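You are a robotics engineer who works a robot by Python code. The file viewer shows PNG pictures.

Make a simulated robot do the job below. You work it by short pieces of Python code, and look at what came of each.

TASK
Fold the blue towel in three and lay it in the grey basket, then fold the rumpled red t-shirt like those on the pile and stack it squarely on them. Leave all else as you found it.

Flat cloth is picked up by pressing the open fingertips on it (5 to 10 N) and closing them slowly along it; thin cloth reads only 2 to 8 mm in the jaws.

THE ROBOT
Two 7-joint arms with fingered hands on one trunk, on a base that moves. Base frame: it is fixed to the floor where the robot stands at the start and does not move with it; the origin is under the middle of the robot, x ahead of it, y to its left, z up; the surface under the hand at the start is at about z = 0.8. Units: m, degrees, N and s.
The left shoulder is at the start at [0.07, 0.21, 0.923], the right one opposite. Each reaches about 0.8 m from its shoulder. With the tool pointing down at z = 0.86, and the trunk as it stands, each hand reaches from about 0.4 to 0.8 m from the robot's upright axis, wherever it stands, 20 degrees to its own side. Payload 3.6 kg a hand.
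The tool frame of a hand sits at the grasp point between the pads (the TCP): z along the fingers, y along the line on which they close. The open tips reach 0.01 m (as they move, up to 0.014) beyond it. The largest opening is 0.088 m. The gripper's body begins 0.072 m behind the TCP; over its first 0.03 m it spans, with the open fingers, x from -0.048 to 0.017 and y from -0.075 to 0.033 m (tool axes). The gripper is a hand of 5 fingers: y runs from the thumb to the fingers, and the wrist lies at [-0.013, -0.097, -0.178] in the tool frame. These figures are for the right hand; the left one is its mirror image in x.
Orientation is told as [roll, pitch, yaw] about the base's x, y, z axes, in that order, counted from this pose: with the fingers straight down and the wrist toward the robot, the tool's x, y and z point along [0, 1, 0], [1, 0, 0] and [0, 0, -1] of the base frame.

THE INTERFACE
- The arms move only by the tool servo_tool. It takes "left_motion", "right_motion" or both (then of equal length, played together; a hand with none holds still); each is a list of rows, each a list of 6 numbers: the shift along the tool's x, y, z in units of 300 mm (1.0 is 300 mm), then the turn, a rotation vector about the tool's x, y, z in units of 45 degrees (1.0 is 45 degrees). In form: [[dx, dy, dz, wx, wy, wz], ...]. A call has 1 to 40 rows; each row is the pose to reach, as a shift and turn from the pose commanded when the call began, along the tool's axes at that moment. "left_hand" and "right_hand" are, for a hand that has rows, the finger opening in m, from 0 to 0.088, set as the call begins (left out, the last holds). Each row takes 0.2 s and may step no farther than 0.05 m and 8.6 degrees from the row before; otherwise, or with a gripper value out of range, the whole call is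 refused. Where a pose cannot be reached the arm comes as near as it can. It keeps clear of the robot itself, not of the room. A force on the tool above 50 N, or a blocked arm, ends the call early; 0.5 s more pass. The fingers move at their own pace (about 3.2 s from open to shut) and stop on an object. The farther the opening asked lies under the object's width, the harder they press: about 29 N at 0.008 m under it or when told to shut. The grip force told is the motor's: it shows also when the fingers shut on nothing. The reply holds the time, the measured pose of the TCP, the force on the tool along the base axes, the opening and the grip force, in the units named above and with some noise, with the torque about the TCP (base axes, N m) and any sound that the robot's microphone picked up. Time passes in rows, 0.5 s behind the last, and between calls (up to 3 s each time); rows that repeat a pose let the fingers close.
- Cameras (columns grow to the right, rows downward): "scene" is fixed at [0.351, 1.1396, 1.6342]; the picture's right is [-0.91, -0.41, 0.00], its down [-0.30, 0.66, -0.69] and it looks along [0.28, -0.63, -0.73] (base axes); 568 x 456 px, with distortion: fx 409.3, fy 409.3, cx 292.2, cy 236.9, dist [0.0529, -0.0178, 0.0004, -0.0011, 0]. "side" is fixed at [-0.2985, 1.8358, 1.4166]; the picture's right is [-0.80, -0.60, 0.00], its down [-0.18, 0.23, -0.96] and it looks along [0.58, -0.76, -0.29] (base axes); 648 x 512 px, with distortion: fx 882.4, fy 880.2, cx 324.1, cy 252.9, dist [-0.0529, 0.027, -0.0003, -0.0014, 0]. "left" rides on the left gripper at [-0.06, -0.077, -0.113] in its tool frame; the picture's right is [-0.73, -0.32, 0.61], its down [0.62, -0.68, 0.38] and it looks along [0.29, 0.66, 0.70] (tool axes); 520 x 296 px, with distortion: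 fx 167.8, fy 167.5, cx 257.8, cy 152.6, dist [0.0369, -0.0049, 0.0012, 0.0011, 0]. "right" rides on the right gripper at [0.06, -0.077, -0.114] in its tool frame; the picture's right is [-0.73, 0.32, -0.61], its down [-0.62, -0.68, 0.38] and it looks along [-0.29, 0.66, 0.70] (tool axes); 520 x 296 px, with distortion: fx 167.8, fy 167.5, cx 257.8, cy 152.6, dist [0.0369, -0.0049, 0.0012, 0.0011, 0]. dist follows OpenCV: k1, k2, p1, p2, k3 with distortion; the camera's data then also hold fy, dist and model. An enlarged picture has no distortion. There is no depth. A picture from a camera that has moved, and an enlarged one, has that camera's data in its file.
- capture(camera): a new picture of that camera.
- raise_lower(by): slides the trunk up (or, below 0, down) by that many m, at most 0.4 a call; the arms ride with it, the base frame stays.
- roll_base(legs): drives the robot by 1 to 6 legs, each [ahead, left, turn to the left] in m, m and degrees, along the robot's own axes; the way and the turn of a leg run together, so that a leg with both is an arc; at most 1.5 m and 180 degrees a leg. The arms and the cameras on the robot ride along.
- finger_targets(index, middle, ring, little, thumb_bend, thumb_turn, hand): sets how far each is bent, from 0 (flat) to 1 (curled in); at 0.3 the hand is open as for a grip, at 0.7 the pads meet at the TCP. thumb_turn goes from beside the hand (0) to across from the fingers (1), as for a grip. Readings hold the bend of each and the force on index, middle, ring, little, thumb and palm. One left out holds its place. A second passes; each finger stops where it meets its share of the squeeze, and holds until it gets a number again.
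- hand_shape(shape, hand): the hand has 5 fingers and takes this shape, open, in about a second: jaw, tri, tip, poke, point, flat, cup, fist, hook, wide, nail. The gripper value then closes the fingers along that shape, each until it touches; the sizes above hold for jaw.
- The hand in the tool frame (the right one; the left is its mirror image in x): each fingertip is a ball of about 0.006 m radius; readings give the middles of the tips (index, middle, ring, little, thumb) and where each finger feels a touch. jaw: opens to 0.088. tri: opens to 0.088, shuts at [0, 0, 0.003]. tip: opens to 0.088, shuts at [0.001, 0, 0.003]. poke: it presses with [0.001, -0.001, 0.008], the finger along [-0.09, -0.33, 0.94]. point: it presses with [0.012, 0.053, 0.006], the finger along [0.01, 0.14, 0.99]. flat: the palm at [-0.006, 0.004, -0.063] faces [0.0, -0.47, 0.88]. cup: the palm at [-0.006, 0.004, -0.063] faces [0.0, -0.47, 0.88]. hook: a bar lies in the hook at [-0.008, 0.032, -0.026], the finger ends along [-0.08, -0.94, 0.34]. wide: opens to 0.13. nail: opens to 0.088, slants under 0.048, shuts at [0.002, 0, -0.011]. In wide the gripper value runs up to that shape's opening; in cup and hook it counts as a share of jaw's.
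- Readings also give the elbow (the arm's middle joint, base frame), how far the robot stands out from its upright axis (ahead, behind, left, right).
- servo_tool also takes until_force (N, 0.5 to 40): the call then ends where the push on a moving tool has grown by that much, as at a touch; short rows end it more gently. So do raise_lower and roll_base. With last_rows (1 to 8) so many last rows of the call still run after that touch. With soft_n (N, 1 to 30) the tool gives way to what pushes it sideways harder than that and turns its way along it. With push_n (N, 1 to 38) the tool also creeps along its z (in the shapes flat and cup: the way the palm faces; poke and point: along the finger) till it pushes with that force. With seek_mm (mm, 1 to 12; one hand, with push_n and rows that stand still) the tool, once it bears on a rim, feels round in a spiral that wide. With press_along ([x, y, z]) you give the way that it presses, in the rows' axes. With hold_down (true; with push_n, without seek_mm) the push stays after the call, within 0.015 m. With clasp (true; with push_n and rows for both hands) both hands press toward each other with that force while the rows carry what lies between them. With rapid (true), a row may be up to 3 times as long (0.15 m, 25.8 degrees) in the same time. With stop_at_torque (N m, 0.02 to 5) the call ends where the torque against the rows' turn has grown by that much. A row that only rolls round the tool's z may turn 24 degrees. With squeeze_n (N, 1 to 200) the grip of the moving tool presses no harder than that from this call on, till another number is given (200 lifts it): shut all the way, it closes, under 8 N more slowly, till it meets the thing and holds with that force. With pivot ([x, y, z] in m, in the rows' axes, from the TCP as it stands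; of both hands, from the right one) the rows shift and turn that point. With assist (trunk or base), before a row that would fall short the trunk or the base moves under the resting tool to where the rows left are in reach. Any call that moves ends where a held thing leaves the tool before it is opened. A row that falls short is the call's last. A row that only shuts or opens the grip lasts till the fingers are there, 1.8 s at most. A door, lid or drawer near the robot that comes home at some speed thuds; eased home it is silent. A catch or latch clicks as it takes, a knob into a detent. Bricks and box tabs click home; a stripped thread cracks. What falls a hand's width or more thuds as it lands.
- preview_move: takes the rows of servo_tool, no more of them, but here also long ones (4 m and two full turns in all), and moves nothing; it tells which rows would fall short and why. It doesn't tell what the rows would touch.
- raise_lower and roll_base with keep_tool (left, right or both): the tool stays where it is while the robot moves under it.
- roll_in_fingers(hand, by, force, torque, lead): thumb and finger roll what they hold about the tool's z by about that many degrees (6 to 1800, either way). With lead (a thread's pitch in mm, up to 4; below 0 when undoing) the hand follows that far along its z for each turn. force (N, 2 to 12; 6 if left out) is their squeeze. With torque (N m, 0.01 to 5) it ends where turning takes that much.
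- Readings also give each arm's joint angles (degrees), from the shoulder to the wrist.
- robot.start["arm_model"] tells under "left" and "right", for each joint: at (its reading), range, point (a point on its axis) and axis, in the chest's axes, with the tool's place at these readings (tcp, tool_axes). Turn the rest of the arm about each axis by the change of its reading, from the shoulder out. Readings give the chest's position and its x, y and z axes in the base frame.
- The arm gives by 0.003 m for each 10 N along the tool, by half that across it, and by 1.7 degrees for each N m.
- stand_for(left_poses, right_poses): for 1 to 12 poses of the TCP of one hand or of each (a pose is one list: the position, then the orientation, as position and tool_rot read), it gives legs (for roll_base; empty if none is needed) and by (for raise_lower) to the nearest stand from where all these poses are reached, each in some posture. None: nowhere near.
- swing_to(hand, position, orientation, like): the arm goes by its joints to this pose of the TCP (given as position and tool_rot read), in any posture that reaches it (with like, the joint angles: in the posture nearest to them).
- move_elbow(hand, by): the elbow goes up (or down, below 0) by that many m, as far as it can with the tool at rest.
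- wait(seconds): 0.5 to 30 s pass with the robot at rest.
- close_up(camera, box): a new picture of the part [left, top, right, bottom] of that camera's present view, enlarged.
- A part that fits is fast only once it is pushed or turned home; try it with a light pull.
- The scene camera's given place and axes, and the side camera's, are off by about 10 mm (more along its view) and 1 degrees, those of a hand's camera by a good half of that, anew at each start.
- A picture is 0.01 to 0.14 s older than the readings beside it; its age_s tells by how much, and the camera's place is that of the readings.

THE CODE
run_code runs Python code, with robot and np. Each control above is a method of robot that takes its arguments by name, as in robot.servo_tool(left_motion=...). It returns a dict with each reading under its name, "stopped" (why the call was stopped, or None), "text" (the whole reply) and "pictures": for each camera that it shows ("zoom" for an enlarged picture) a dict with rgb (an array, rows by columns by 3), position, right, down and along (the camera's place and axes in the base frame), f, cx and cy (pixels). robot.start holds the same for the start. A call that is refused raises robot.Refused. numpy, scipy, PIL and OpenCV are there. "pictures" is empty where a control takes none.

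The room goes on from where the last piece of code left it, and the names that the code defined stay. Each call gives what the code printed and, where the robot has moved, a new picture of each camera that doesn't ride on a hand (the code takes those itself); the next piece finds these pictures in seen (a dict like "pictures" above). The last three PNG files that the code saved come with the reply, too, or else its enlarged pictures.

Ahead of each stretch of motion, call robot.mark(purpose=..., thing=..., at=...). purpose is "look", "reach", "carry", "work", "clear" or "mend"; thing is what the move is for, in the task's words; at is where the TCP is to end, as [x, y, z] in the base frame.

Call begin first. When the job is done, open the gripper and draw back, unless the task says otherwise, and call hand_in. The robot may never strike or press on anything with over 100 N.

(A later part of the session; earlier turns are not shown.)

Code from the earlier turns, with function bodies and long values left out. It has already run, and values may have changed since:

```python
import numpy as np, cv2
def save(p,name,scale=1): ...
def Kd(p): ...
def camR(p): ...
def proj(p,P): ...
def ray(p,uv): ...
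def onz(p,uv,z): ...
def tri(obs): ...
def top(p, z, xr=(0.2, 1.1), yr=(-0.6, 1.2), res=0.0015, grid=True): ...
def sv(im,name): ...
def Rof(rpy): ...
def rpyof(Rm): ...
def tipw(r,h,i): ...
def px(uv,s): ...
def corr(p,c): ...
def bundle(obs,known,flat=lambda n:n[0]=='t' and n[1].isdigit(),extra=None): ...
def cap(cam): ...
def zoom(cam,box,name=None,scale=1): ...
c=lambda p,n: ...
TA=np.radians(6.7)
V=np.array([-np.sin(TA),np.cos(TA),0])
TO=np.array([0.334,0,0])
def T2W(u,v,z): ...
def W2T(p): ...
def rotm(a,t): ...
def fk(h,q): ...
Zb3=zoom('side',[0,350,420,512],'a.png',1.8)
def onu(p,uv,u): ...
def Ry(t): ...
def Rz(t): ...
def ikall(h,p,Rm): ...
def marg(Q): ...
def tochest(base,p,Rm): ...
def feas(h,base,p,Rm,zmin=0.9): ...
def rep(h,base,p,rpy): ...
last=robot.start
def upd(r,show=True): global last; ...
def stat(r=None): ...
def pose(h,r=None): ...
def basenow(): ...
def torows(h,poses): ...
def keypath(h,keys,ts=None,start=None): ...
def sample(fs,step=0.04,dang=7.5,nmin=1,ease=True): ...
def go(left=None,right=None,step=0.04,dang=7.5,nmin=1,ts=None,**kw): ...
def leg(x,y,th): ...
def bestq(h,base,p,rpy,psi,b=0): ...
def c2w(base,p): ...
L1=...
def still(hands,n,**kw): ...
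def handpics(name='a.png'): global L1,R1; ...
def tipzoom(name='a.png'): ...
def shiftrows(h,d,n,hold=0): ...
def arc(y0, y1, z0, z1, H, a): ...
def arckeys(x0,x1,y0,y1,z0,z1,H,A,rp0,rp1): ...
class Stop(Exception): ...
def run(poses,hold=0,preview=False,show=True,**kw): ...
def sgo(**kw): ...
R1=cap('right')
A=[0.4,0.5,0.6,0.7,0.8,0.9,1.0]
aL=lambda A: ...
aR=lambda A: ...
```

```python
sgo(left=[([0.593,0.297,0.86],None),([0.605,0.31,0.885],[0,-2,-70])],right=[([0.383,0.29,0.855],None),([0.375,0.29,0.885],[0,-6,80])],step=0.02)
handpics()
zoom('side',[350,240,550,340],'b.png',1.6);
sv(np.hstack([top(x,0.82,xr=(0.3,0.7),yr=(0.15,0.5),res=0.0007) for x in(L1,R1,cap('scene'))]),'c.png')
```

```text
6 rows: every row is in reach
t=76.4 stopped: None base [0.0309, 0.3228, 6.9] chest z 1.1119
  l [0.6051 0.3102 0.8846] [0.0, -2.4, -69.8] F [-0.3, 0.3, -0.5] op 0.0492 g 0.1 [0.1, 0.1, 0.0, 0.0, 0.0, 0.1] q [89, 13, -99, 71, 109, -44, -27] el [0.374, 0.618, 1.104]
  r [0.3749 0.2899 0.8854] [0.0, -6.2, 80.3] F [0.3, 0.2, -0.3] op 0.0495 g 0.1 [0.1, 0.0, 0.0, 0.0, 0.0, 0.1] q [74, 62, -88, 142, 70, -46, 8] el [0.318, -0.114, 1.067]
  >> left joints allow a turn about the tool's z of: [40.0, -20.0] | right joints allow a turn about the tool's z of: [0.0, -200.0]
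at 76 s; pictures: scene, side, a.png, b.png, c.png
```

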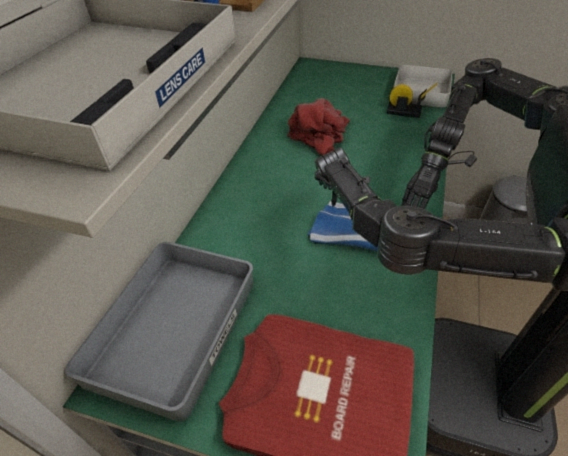

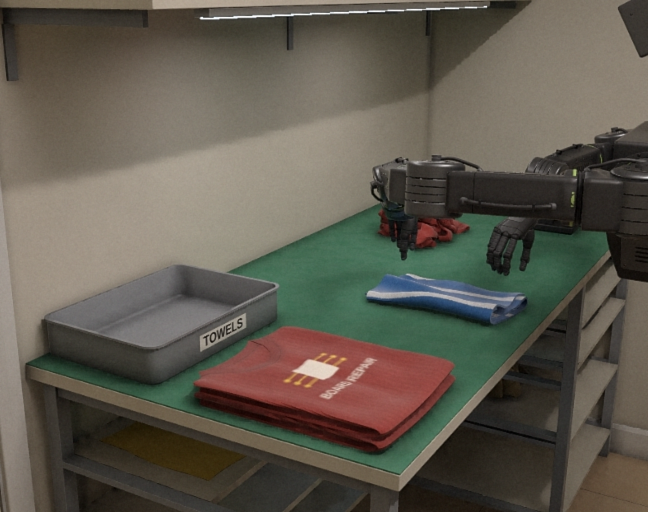

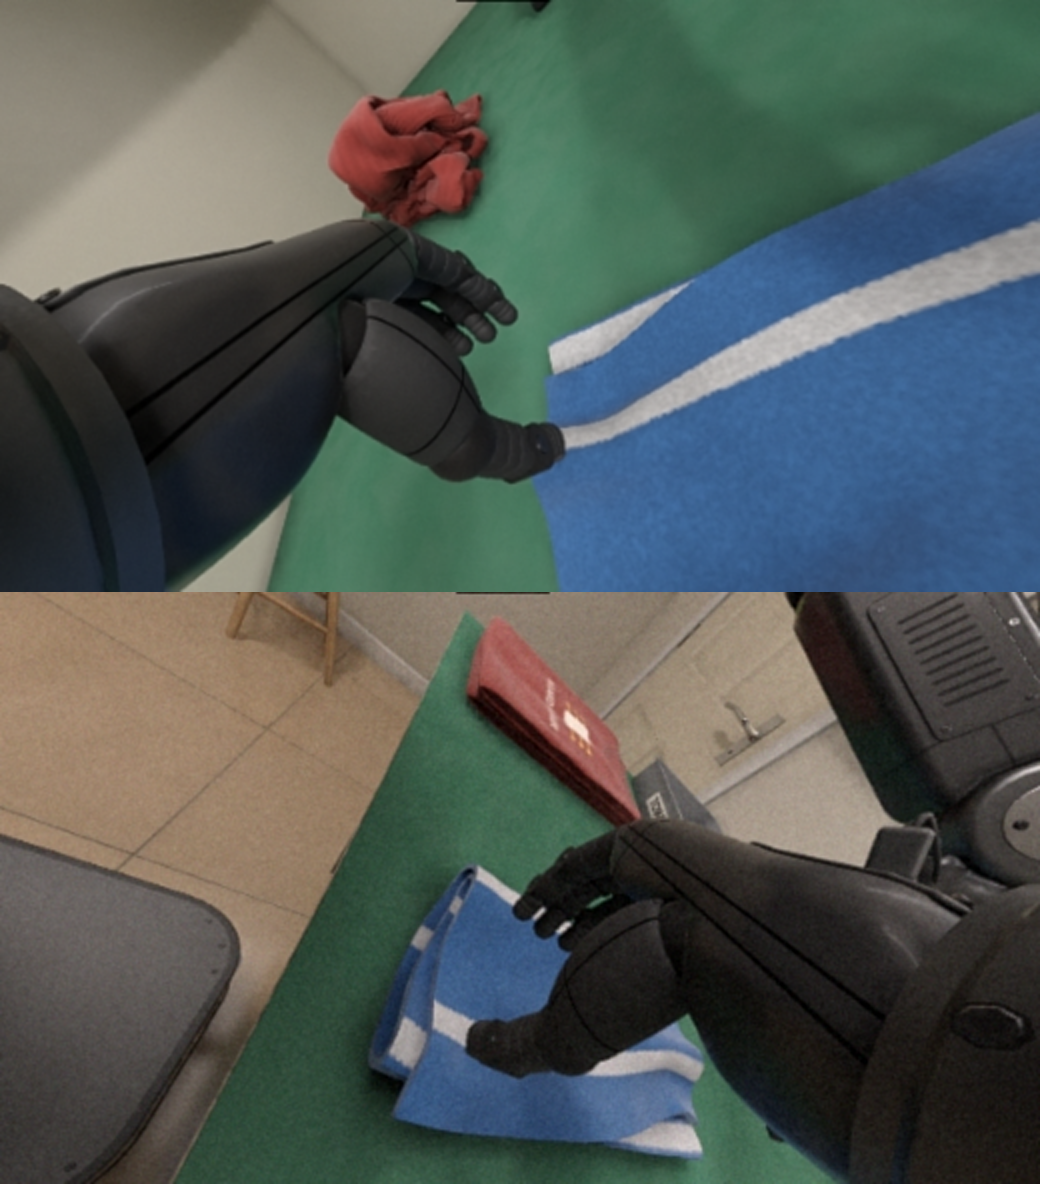

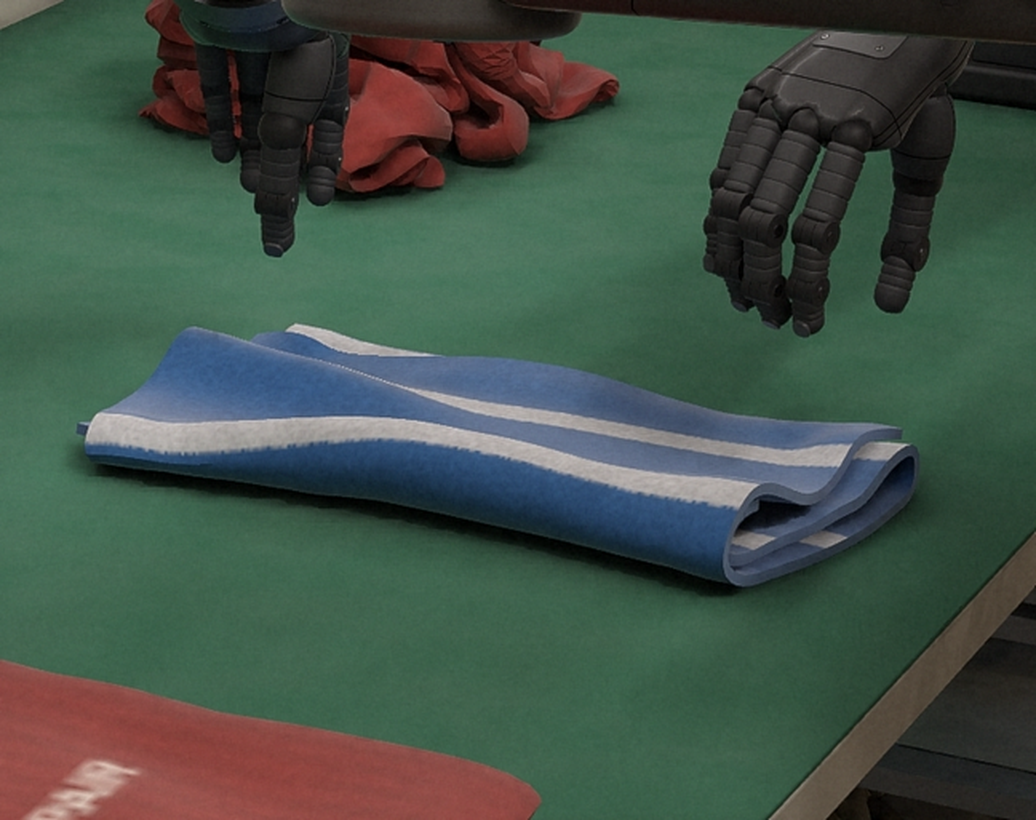

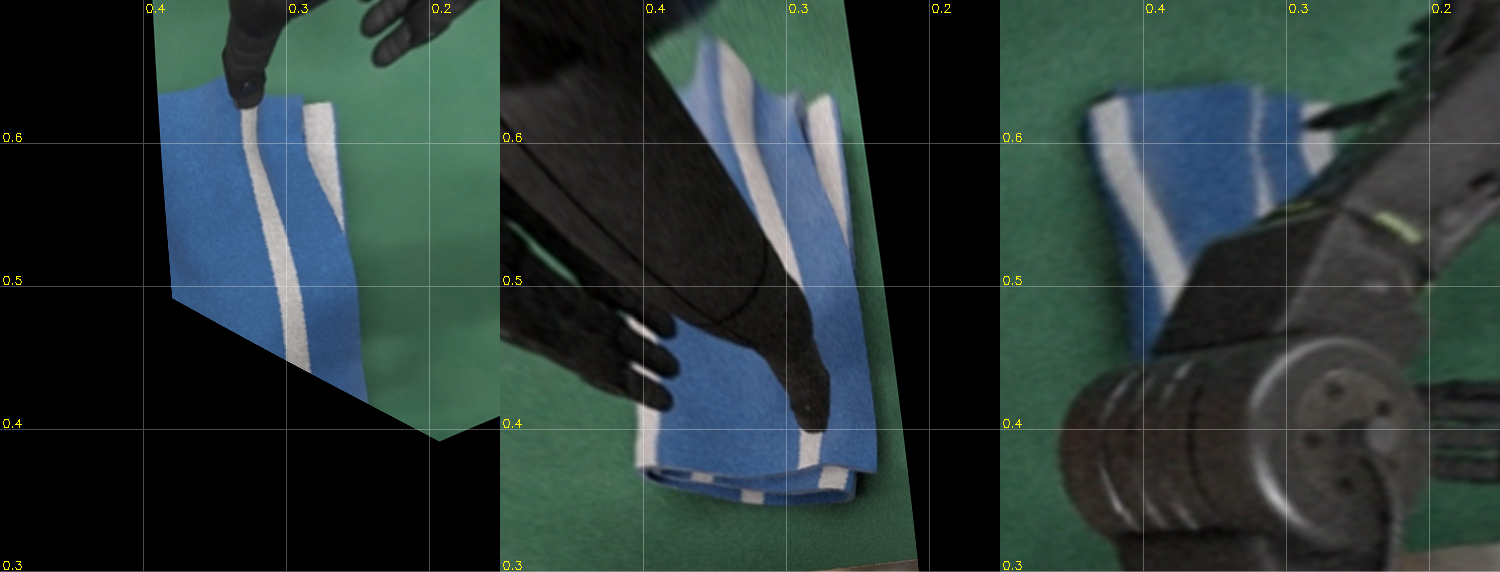

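```python
Zu=zoom('side',[30,380,400,512],'a.png',2.0)
for z in(0.7,0.63,0.57,0.5,0.4,0.3,0.2):
    print(z,W2T(onz(Zb3,[px(p,1.8) for p in[(740,772),(625,872),(892,820),(795,922),(1018,862),(590,822),(285,715)]],z))[:,:2].round(2).tolist())
def onv(p,uv,v0):
    v=ray(p,uv); t=(v0-(p['position']-TO)@V)/(v@V); return W2T(p['position']+v*t[:,None])
print('end bar',onv(Zb3,[px((180,778),1.8),px((600,915),1.8)],0.935))
Zk=zoom('scene',[50,230,270,430])
def topT(p,z,ur=(-0.1,0.75),vr=(-0.4,1.0),res=0.0015,grid=True):
    q=dict(p); Rb=Rz(TA)
    q['position']=Rb.T@(np.array(p['position'])-TO)
    for k in('right','down','along'): q[k]=Rb.T@np.array(p[k])
    return top(q,z,ur,vr,res,grid)
sv(np.hstack([topT(Zk,z,(0.35,0.75),(0.5,1.0),0.0007) for z in(0.869,0.803)]),'b.png')
```

```text
0.7 [[0.27, 0.88], [0.26, 0.99], [0.17, 0.88], [0.16, 0.99], [0.09, 0.88], [0.31, 0.96], [0.54, 0.96]]
0.63 [[0.33, 0.78], [0.33, 0.9], [0.22, 0.78], [0.22, 0.9], [0.14, 0.78], [0.38, 0.87], [0.63, 0.87]]
0.57 [[0.39, 0.69], [0.39, 0.83], [0.27, 0.69], [0.27, 0.82], [0.18, 0.7], [0.44, 0.79], [0.71, 0.79]]
0.5 [[0.46, 0.59], [0.45, 0.74], [0.33, 0.59], [0.32, 0.73], [0.23, 0.6], [0.51, 0.7], [0.8, 0.7]]
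0.4 [[0.55, 0.45], [0.55, 0.61], [0.41, 0.45], [0.4, 0.6], [0.3, 0.45], [0.61, 0.57], [0.93, 0.56]]
0.3 [[0.65, 0.31], [0.64, 0.49], [0.49, 0.31], [0.48, 0.48], [0.37, 0.31], [0.71, 0.44], [1.07, 0.43]]
0.2 [[0.74, 0.16], [0.74, 0.36], [0.57, 0.17], [0.57, 0.35], [0.44, 0.17], [0.82, 0.31], [1.2, 0.3]]
end bar [[0.6544 0.935  0.6108]
 [0.3253 0.935  0.6201]]
at 76 s; pictures: a.png, b.png
```

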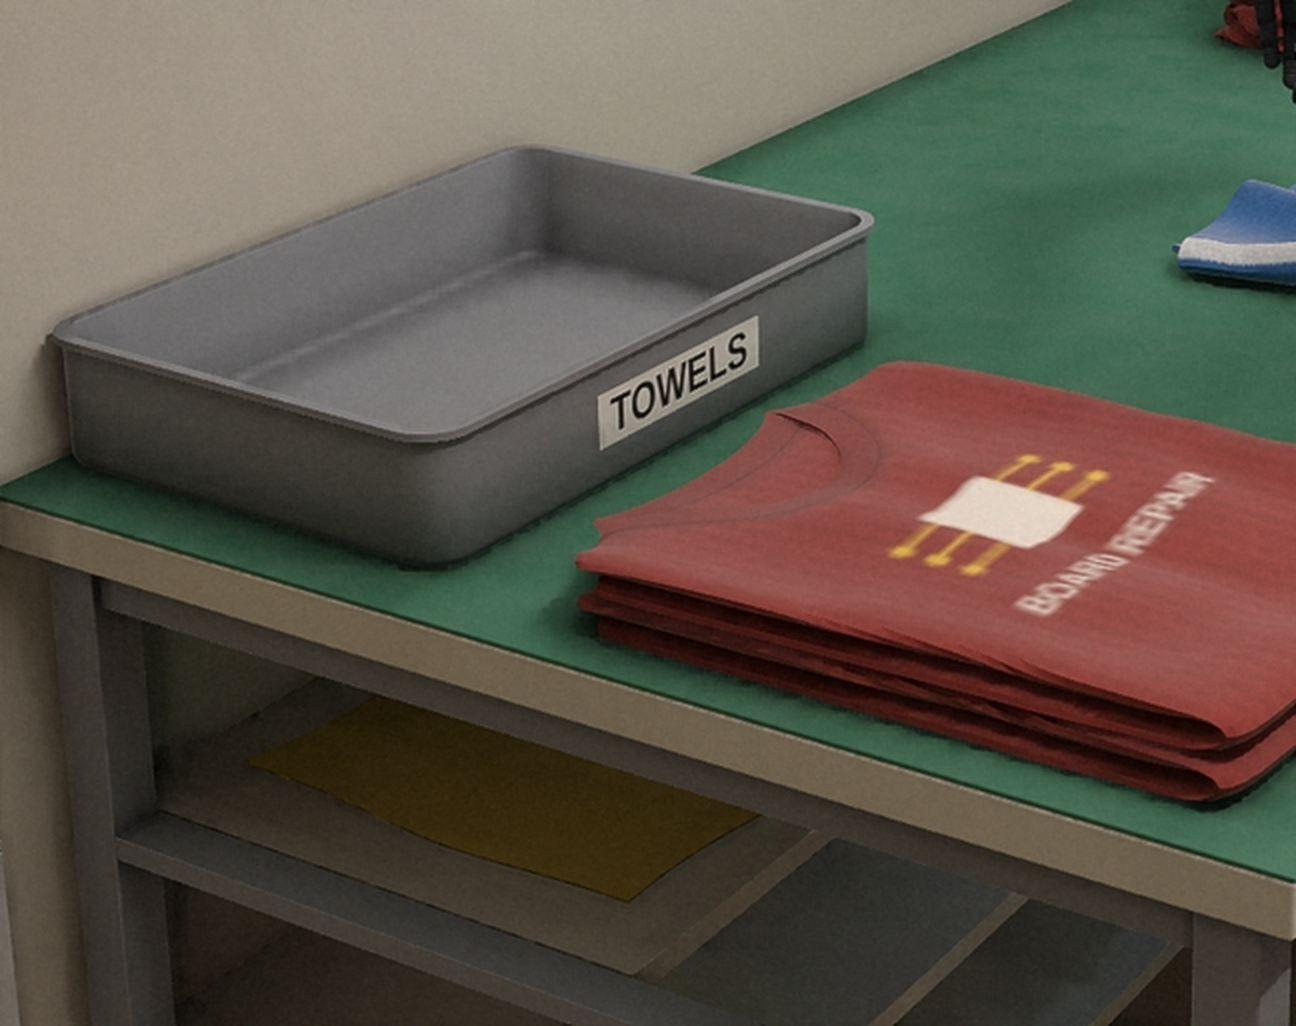

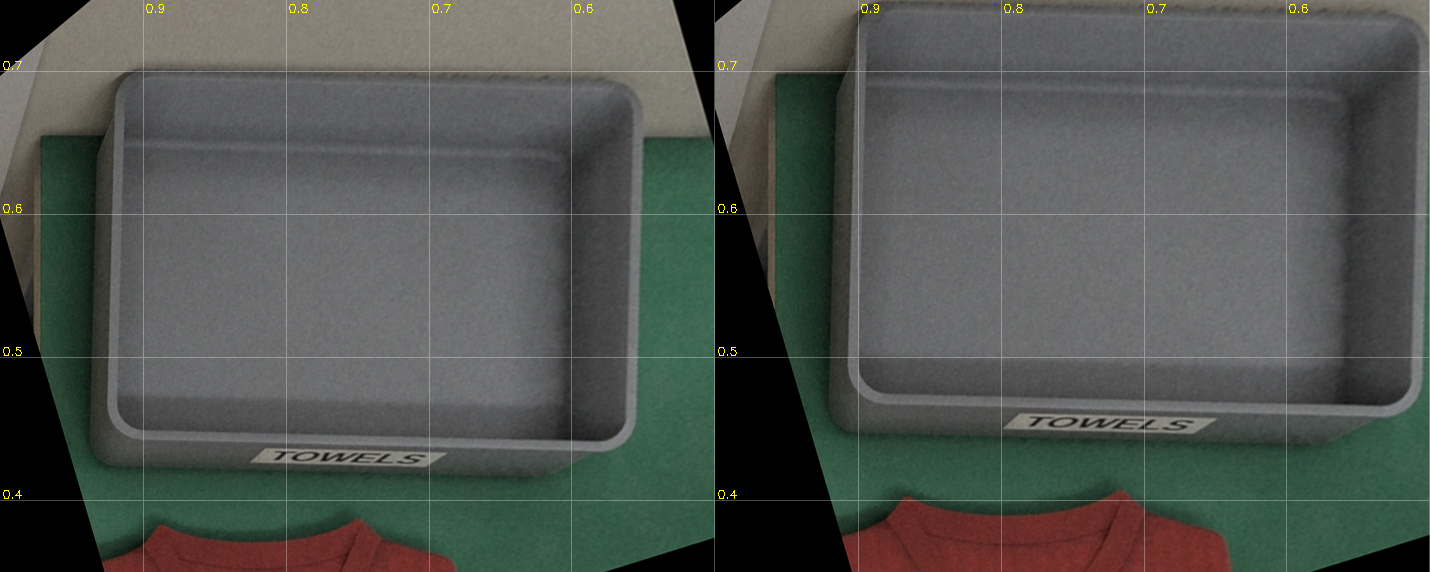

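```python
robot.mark(purpose='reach',thing='blue towel',at=[0.492,0.39,0.816])
sgo(left=[([0.52,0.385,0.875],[0,-9,-80]),([0.492,0.393,0.845],[0,-11,-85])],right=[([0.42,0.17,0.94],[0,-5,65]),([0.47,0.08,0.98],[0,-5,45])],step=0.045,left_hand=0.062)
handpics()
zoom('side',[350,240,550,340],'b.png',1.6);
sv(np.hstack([top(x,0.815,xr=(0.3,0.7),yr=(0.15,0.5),res=0.0007) for x in(L1,R1,cap('scene'))]),'c.png')
```

```text
7 rows: every row is in reach
t=78.4 stopped: None base [0.0309, 0.3228, 6.9] chest z 1.1112
  l [0.4916 0.3937 0.846 ] [-0.2, -10.8, -84.8] F [0.1, 0.1, -0.1] op 0.0648 g 0.0 [0.0, 0.1, 0.1, 0.0, 0.0, 0.0] q [80, 39, -96, 100, 115, -41, -48] el [0.304, 0.741, 1.064]
  r [0.4684 0.0804 0.9803] [-0.2, -5.1, 45.0] F [0.0, -0.1, -0.2] op 0.0495 g 0.1 [0.0, 0.1, 0.1, 0.0, 0.0, 0.0] q [82, 95, -74, 131, 97, -54, -2] el [0.164, -0.183, 1.119]
  >> left joints allow a turn about the tool's z of: [110.0, -20.0] | right joints allow a turn about the tool's z of: [50.0, -60.0]
at 78 s; pictures: scene, side, a.png, b.png, c.png
```

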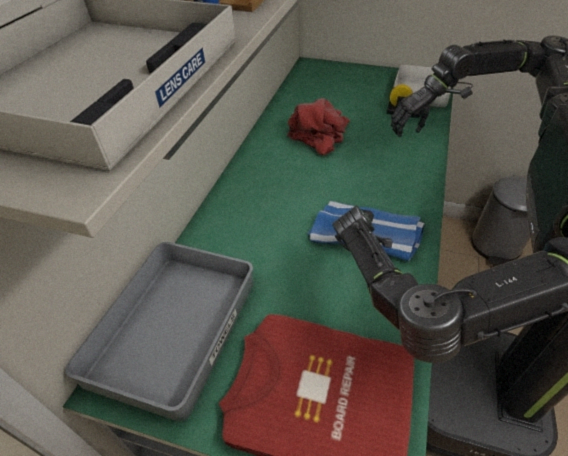

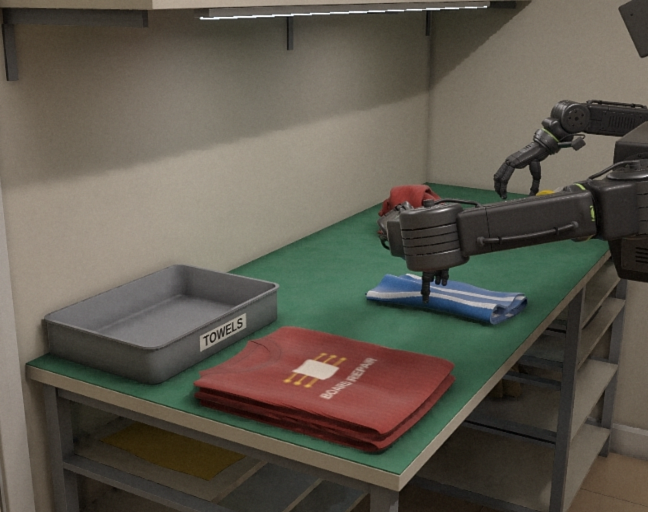

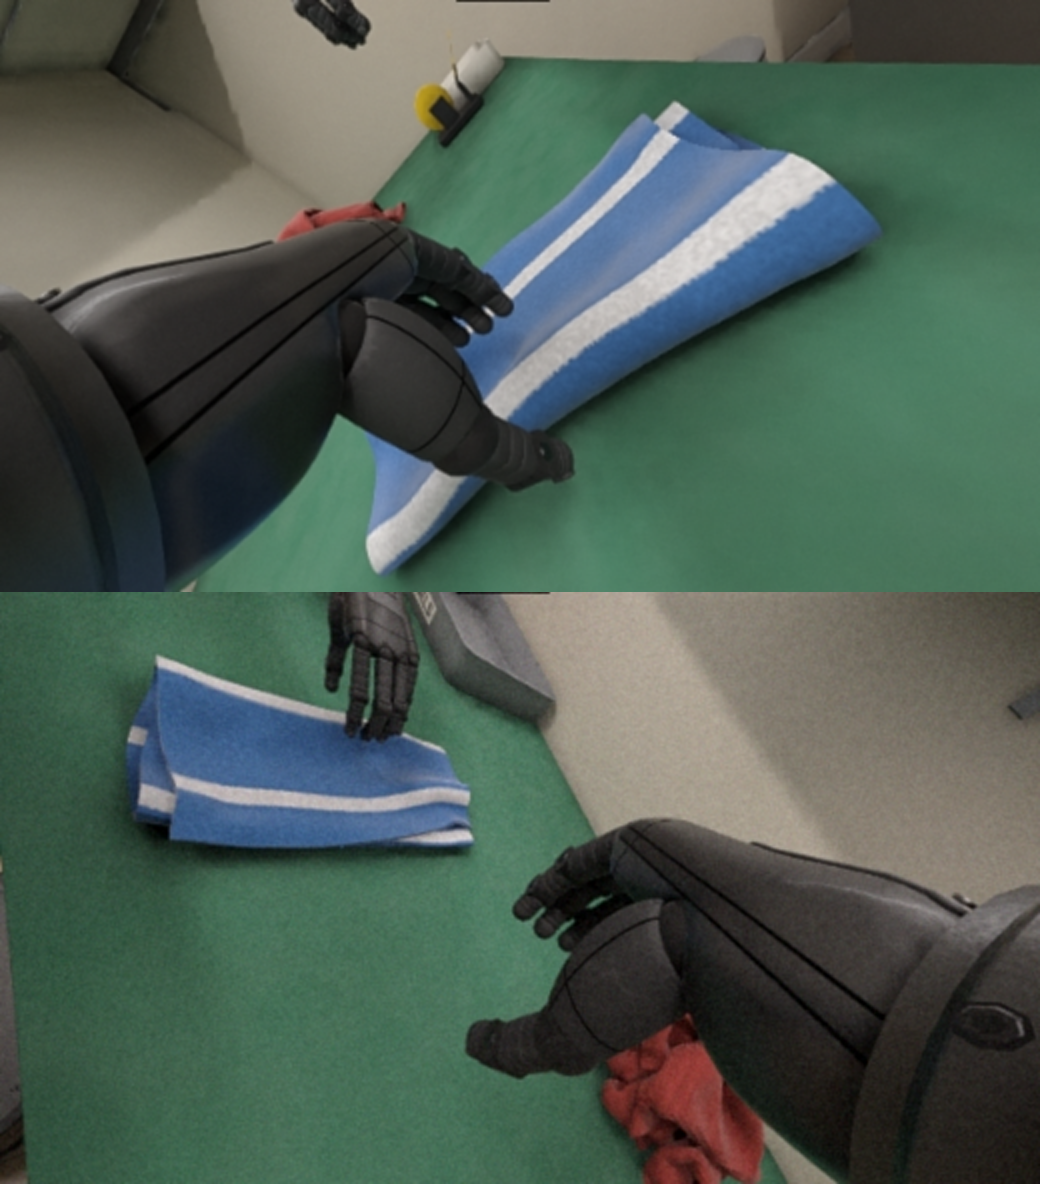

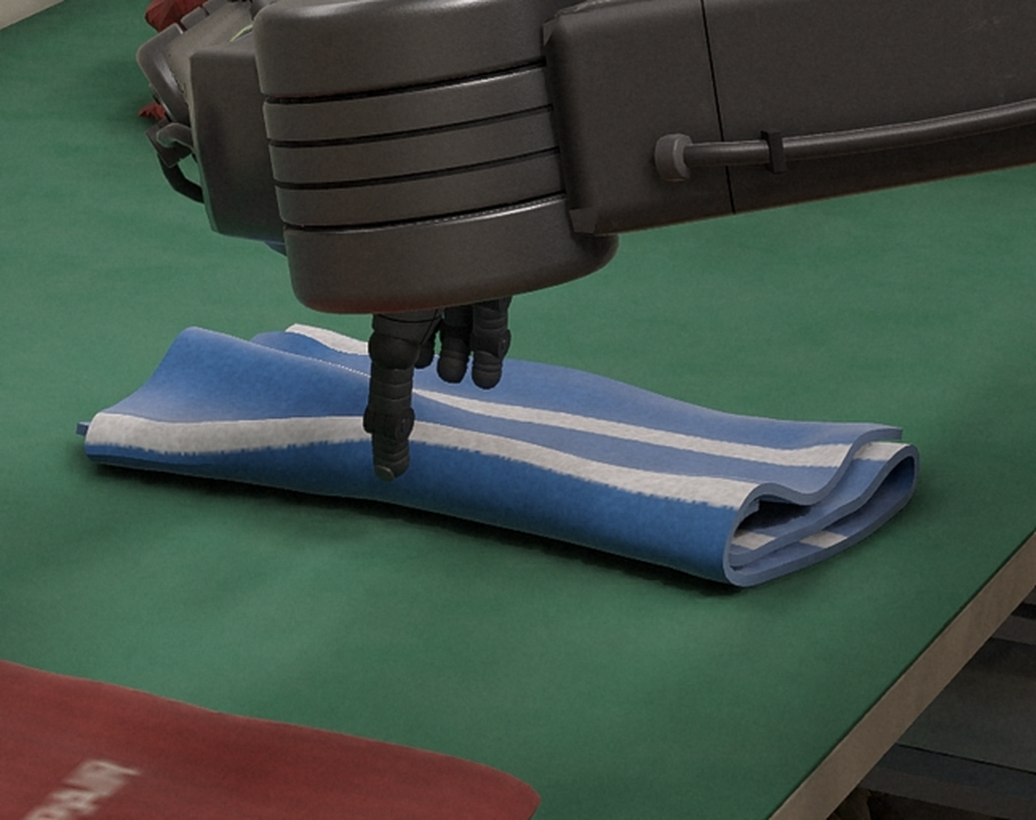

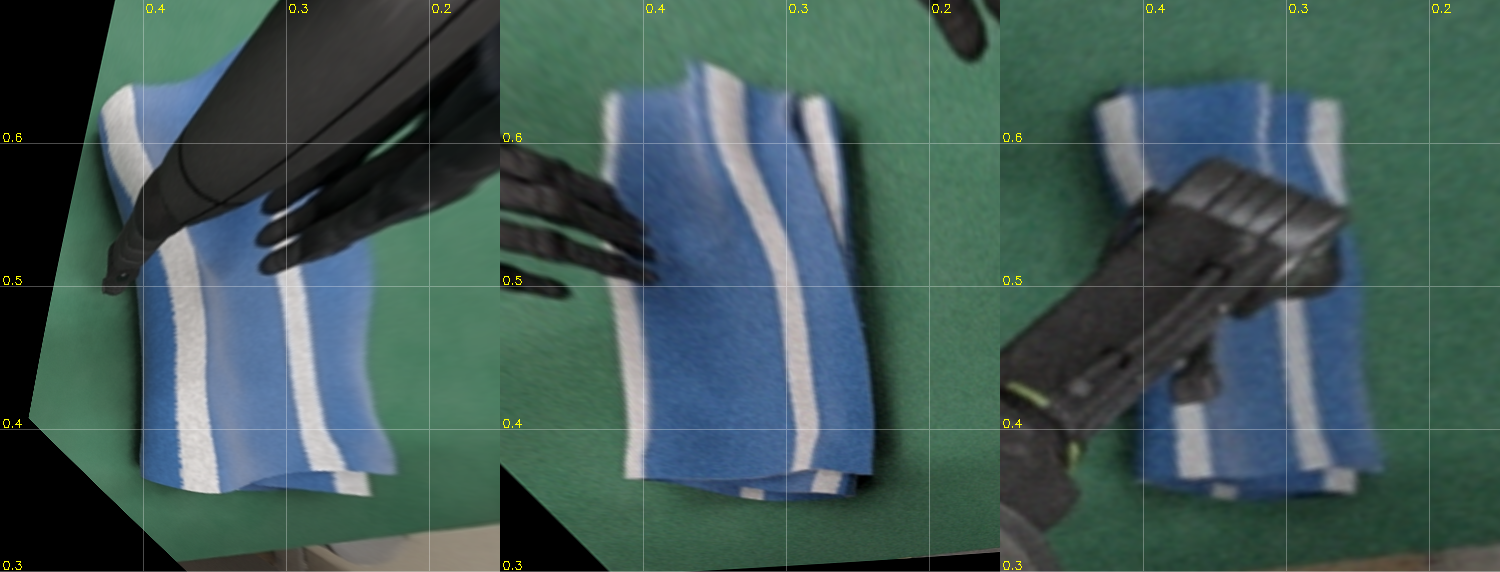

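```python
go(left=[([0.493,0.387,0.819],[0,-11,-85])],step=0.012)
run({'left':shiftrows('left',[0,0,-0.002],2,2)},push_n=6)
run({'left':shiftrows('left',[0.001,-0.012,0],10,3)},push_n=6,left_hand=0.0)
print(last['left_fingertips'])
handpics()
zoom('side',[350,240,550,340],'b.png',1.6);
```

```text
t=79.7 stopped: None base [0.0309, 0.3228, 6.9] chest z 1.1112
  l [0.4935 0.3861 0.8184] [0.2, -11.0, -85.0] F [-0.2, 0.3, 0.0] op 0.0648 g 0.0 [0.0, 0.0, 0.1, 0.0, 0.0, 0.1] q [76, 38, -96, 97, 113, -39, -50] el [0.308, 0.732, 1.047]
  r [0.4685 0.0802 0.9803] [-0.3, -5.0, 45.1] F [0.3, 0.2, -0.3] op 0.0495 g 0.2 [0.0, 0.1, 0.1, 0.0, 0.1, 0.1] q [82, 95, -74, 131, 97, -54, -2] el [0.164, -0.183, 1.119]
  >> left joints allow a turn about the tool's z of: [120.0, -10.0]
t=80.9 stopped: None base [0.0309, 0.3228, 6.9] chest z 1.1112
  l [0.4938 0.3863 0.8162] [0.3, -10.7, -85.0] F [-0.2, 1.4, 5.0] op 0.0603 g 0.1 [0.0, 0.1, 0.0, 0.1, 4.5, 0.1] q [76, 37, -96, 97, 112, -39, -50] el [0.308, 0.731, 1.046]
  r [0.4687 0.0804 0.9803] [-0.3, -5.0, 45.1] F [-0.1, 0.5, -0.1] op 0.0495 g 0.0 [0.0, 0.1, 0.0, 0.0, 0.0, 0.0] q [82, 95, -74, 131, 97, -54, -2] el [0.164, -0.183, 1.119]
  >> left_mean force: [-0.24, 0.86, 7.34] | left_touch: [-, -, -, -, [-0.0033, -0.042, 0.0093]] | right_mean force: [-0.3, 0.31, -0.29] | left joints allow a turn about the tool's z of: [120.0, -10.0]
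t=84.2 stopped: None base [0.0309, 0.3228, 6.9] chest z 1.1113
  l [0.4945 0.3726 0.8174] [0.4, -11.4, -85.1] F [0.6, -2.2, 8.9] op 0.0024 g 28.7 [0.0, 0.1, 0.1, 0.0, 0.0, 0.0] q [76, 36, -96, 97, 112, -38, -49] el [0.313, 0.7241, 1.044]
  r [0.4684 0.0799 0.9805] [-0.3, -5.1, 45.1] F [0.0, 0.6, -0.6] op 0.0495 g 0.1 [0.0, 0.1, 0.0, 0.0, 0.0, 0.0] q [82, 95, -74, 131, 97, -54, -2] el [0.165, -0.183, 1.1191]
  >> left_mean force: [0.13, -1.88, 8.26] | right_mean force: [-0.19, 0.35, -0.29] | left joints allow a turn about the tool's z of: [120.0, -10.0]
[[-0.0048, 0.0093, 0.0042], [0.0103, 0.0074, 0.0026], [0.0229, 0.0031, 0.0014], [0.0361, 0.002, -0.0101], [-0.0008, -0.0091, 0.0029]]
at 84 s; pictures: scene, side, a.png, b.png
```

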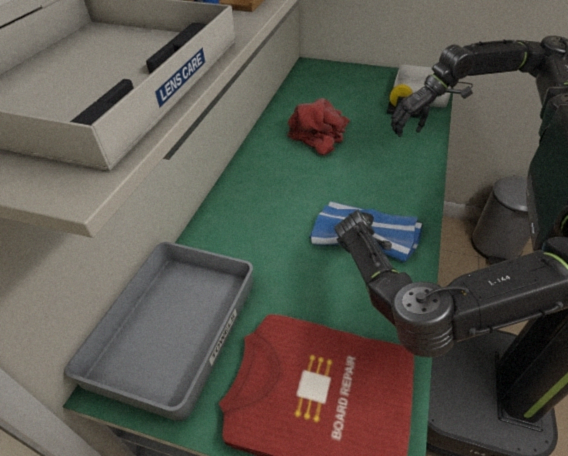

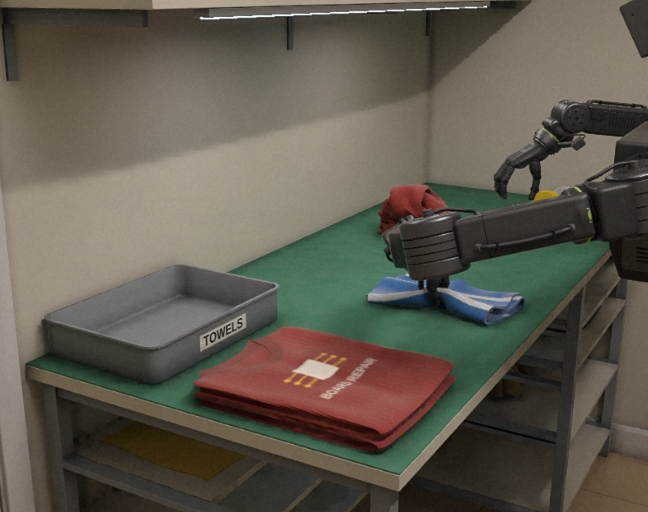

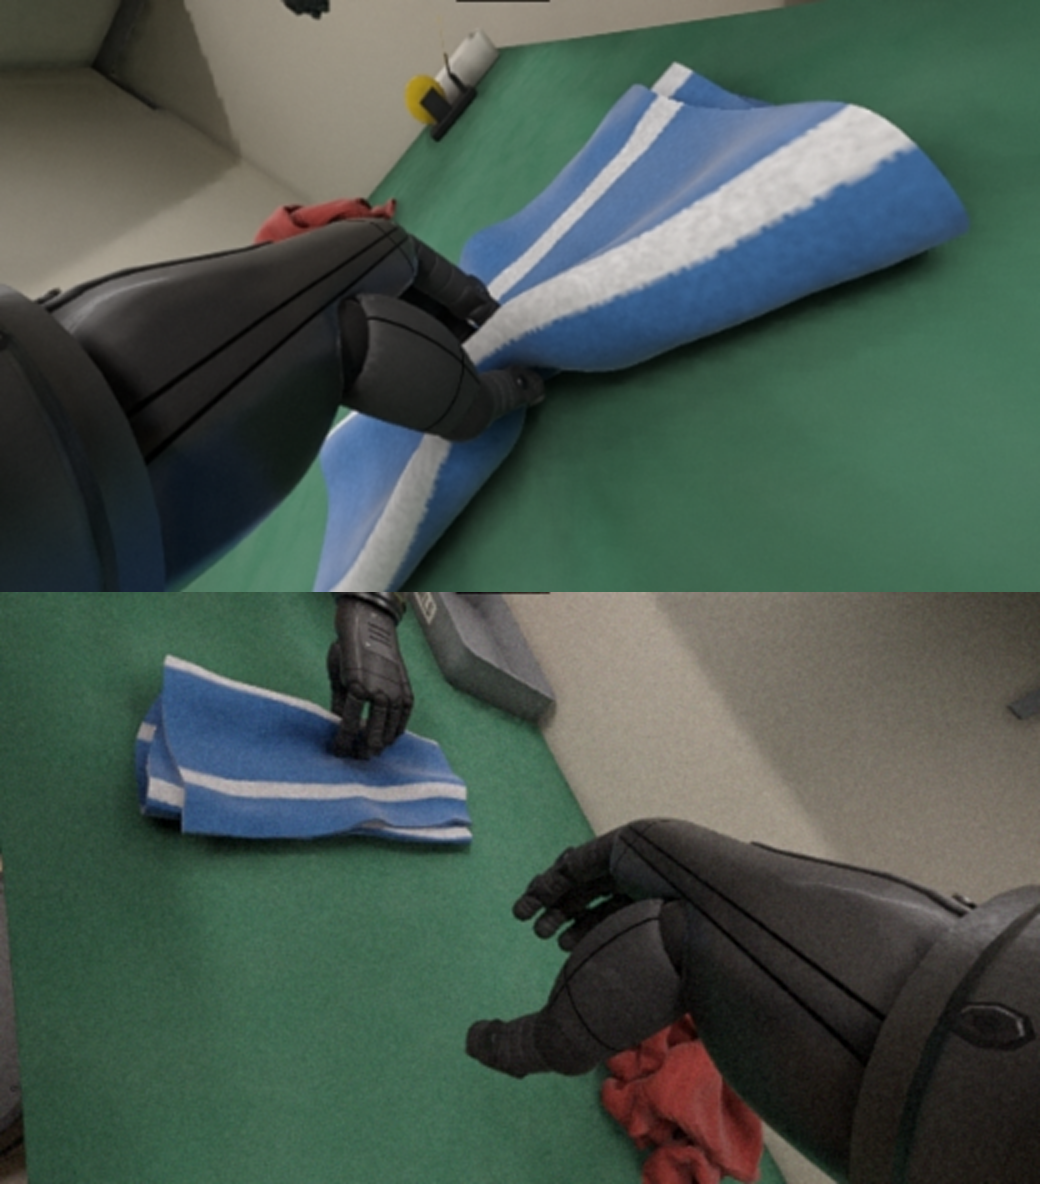

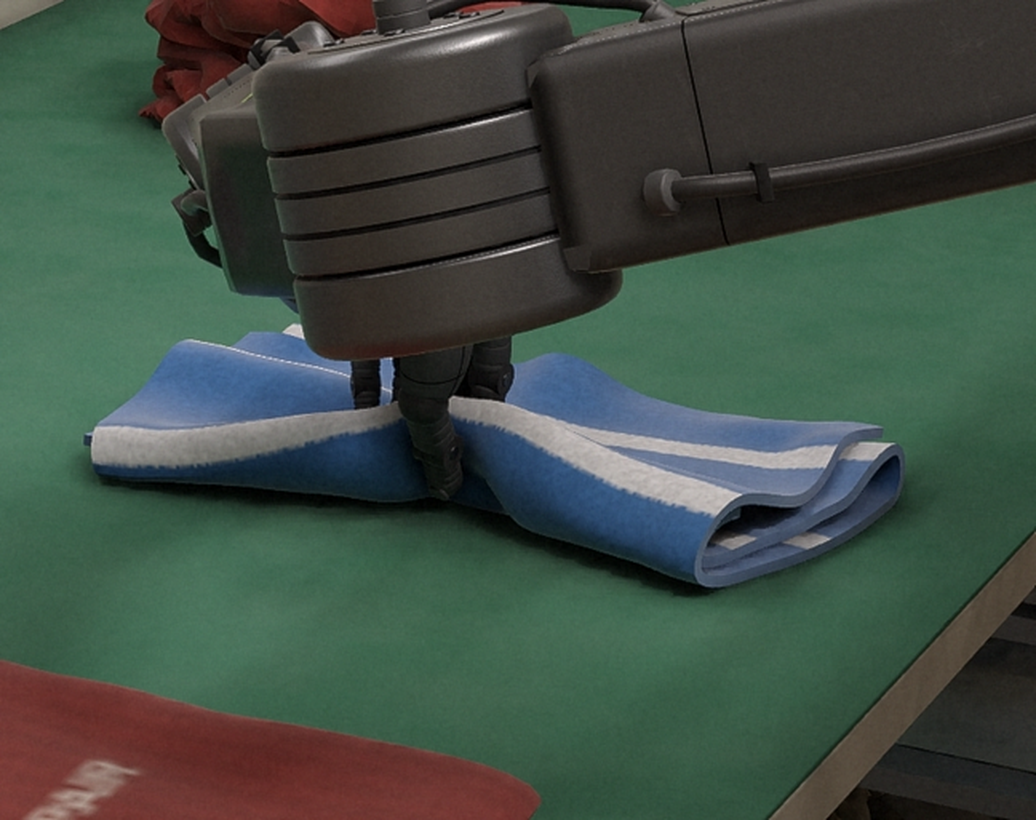

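```python
robot.mark(purpose='carry',thing='blue towel',at=[float(x) for x in T2W(0.51,0.738,0.825)])
sgo(left=[([0.495,0.37,0.85],None),([0.50,0.355,0.92],[0,-20,-85])],step=0.02)
handpics()
zoom('side',[340,190,560,340],'b.png',1.6);
```

```text
7 rows: every row is in reach
t=86.2 stopped: None base [0.0309, 0.3228, 6.9] chest z 1.1115
  l [0.5004 0.3563 0.9162] [-0.5, -19.5, -84.9] F [0.0, 0.5, -0.9] op 0.0 g 28.6 [0.1, 0.0, 0.0, 0.0, 0.1, 0.1] q [80, 38, -88, 100, 120, -41, -47] el [0.312, 0.733, 1.069]
  r [0.4689 0.0802 0.9805] [-0.3, -5.0, 45.0] F [-0.1, 0.5, 0.1] op 0.0495 g 0.1 [0.0, 0.0, 0.0, 0.1, 0.0, 0.0] q [82, 95, -74, 131, 97, -54, -2] el [0.164, -0.183, 1.119]
  >> left joints allow a turn about the tool's z of: [80.0, -20.0]
at 86 s; pictures: scene, side, a.png, b.png
```

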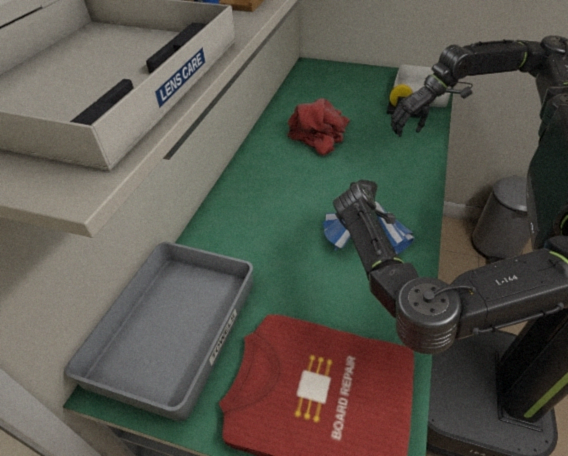

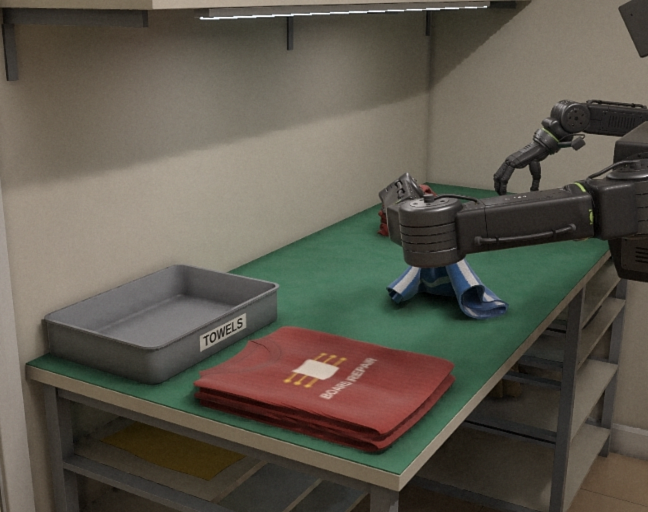

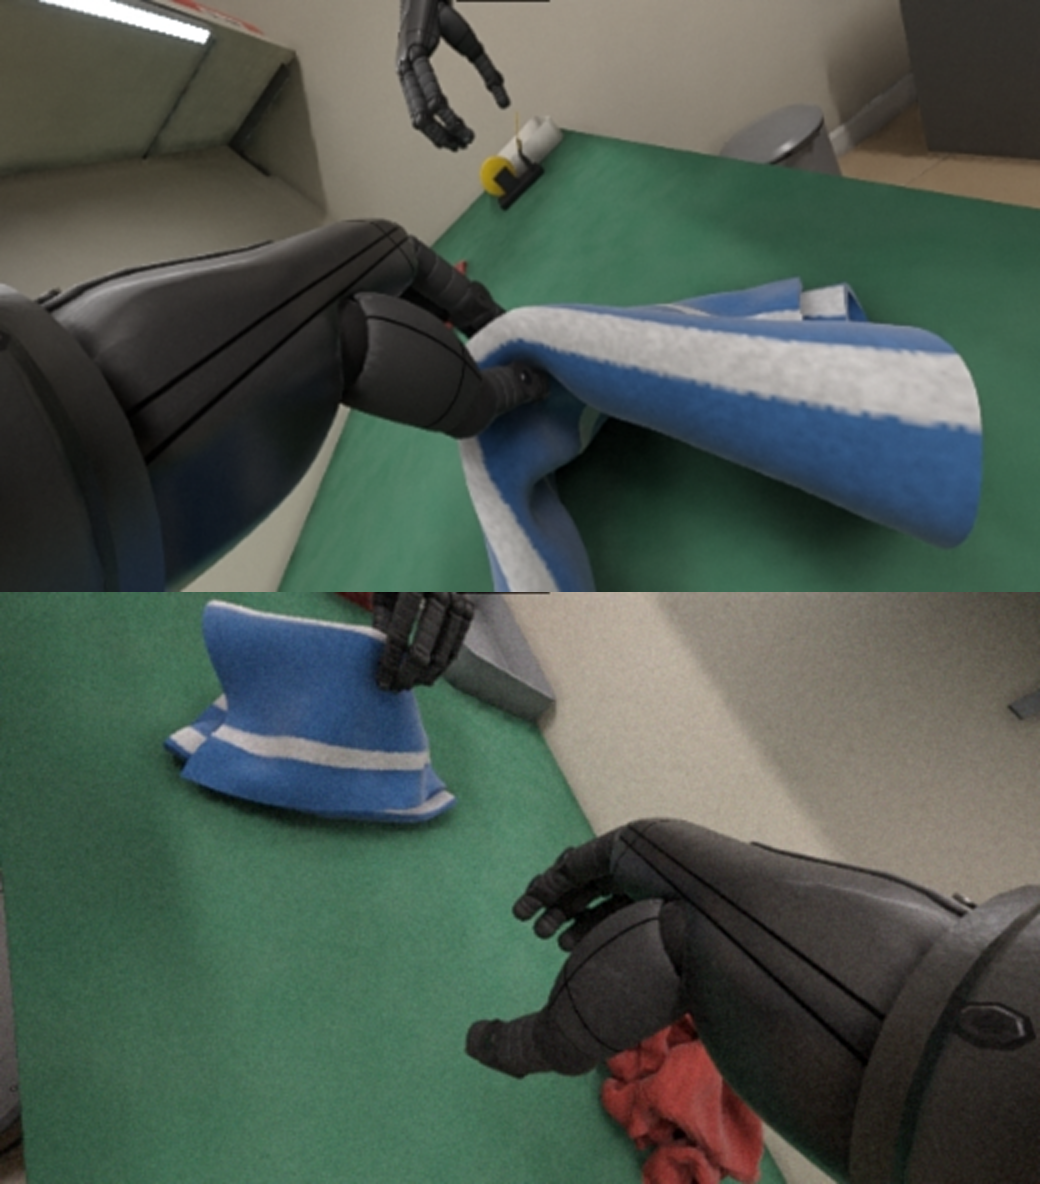

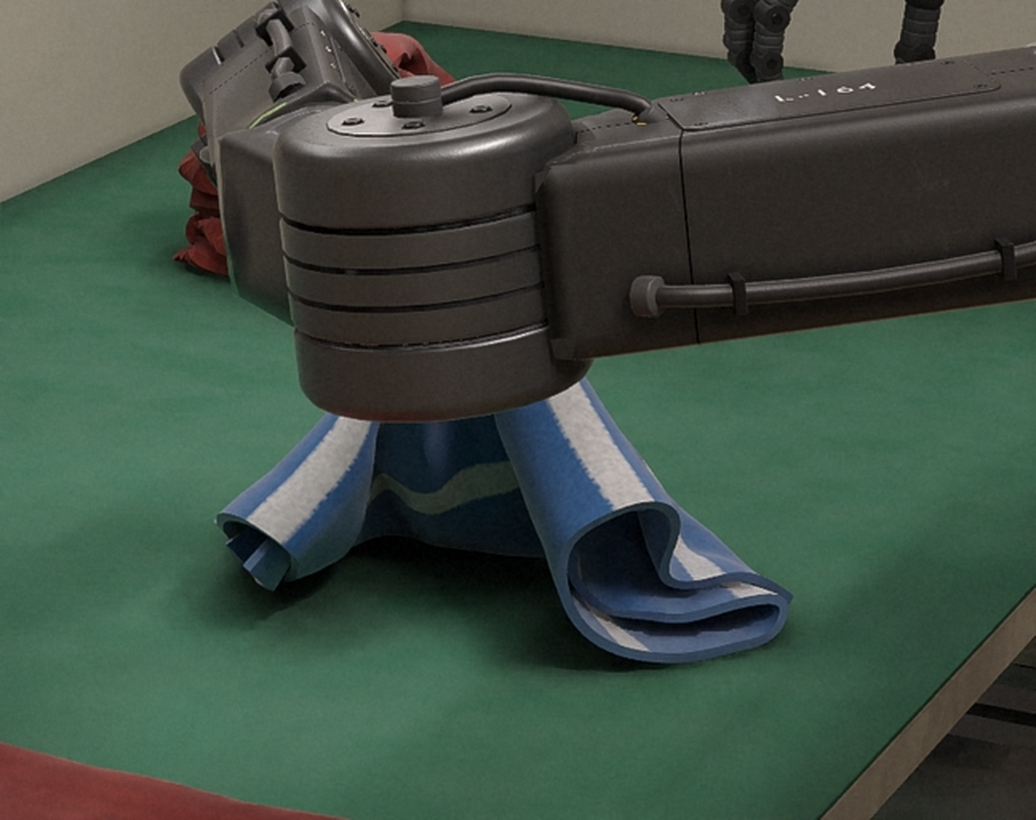

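```python
sgo(left=[([0.51,0.36,0.98],[0,-15,-82]),([0.55,0.42,1.04],[0,-12,-55])],step=0.025,dang=5)
handpics()
zoom('side',[280,130,560,340],'b.png',1.6);
zoom('scene',[240,100,460,290],'c.png',1.6);
```

```text
10 rows: every row is in reach
t=88.9 stopped: None base [0.0309, 0.3228, 6.9] chest z 1.1118
  l [0.5496 0.42   1.0405] [-0.1, -12.2, -55.0] F [-0.5, 0.0, -0.4] op 0.0 g 28.8 [0.1, 0.0, 0.0, 0.0, 0.0, 0.1] q [107, 43, -97, 104, 104, -42, -2] el [0.287, 0.754, 1.179]
  r [0.4688 0.0804 0.9805] [-0.3, -5.0, 45.0] F [0.1, 0.3, -0.3] op 0.0495 g 0.0 [0.1, 0.1, 0.0, 0.0, 0.0, 0.1] q [82, 95, -74, 131, 97, -53, -2] el [0.164, -0.183, 1.12]
  >> left joints allow a turn about the tool's z of: [70.0, -150.0]
at 91 s; pictures: scene, side, a.png, b.png, c.png
```

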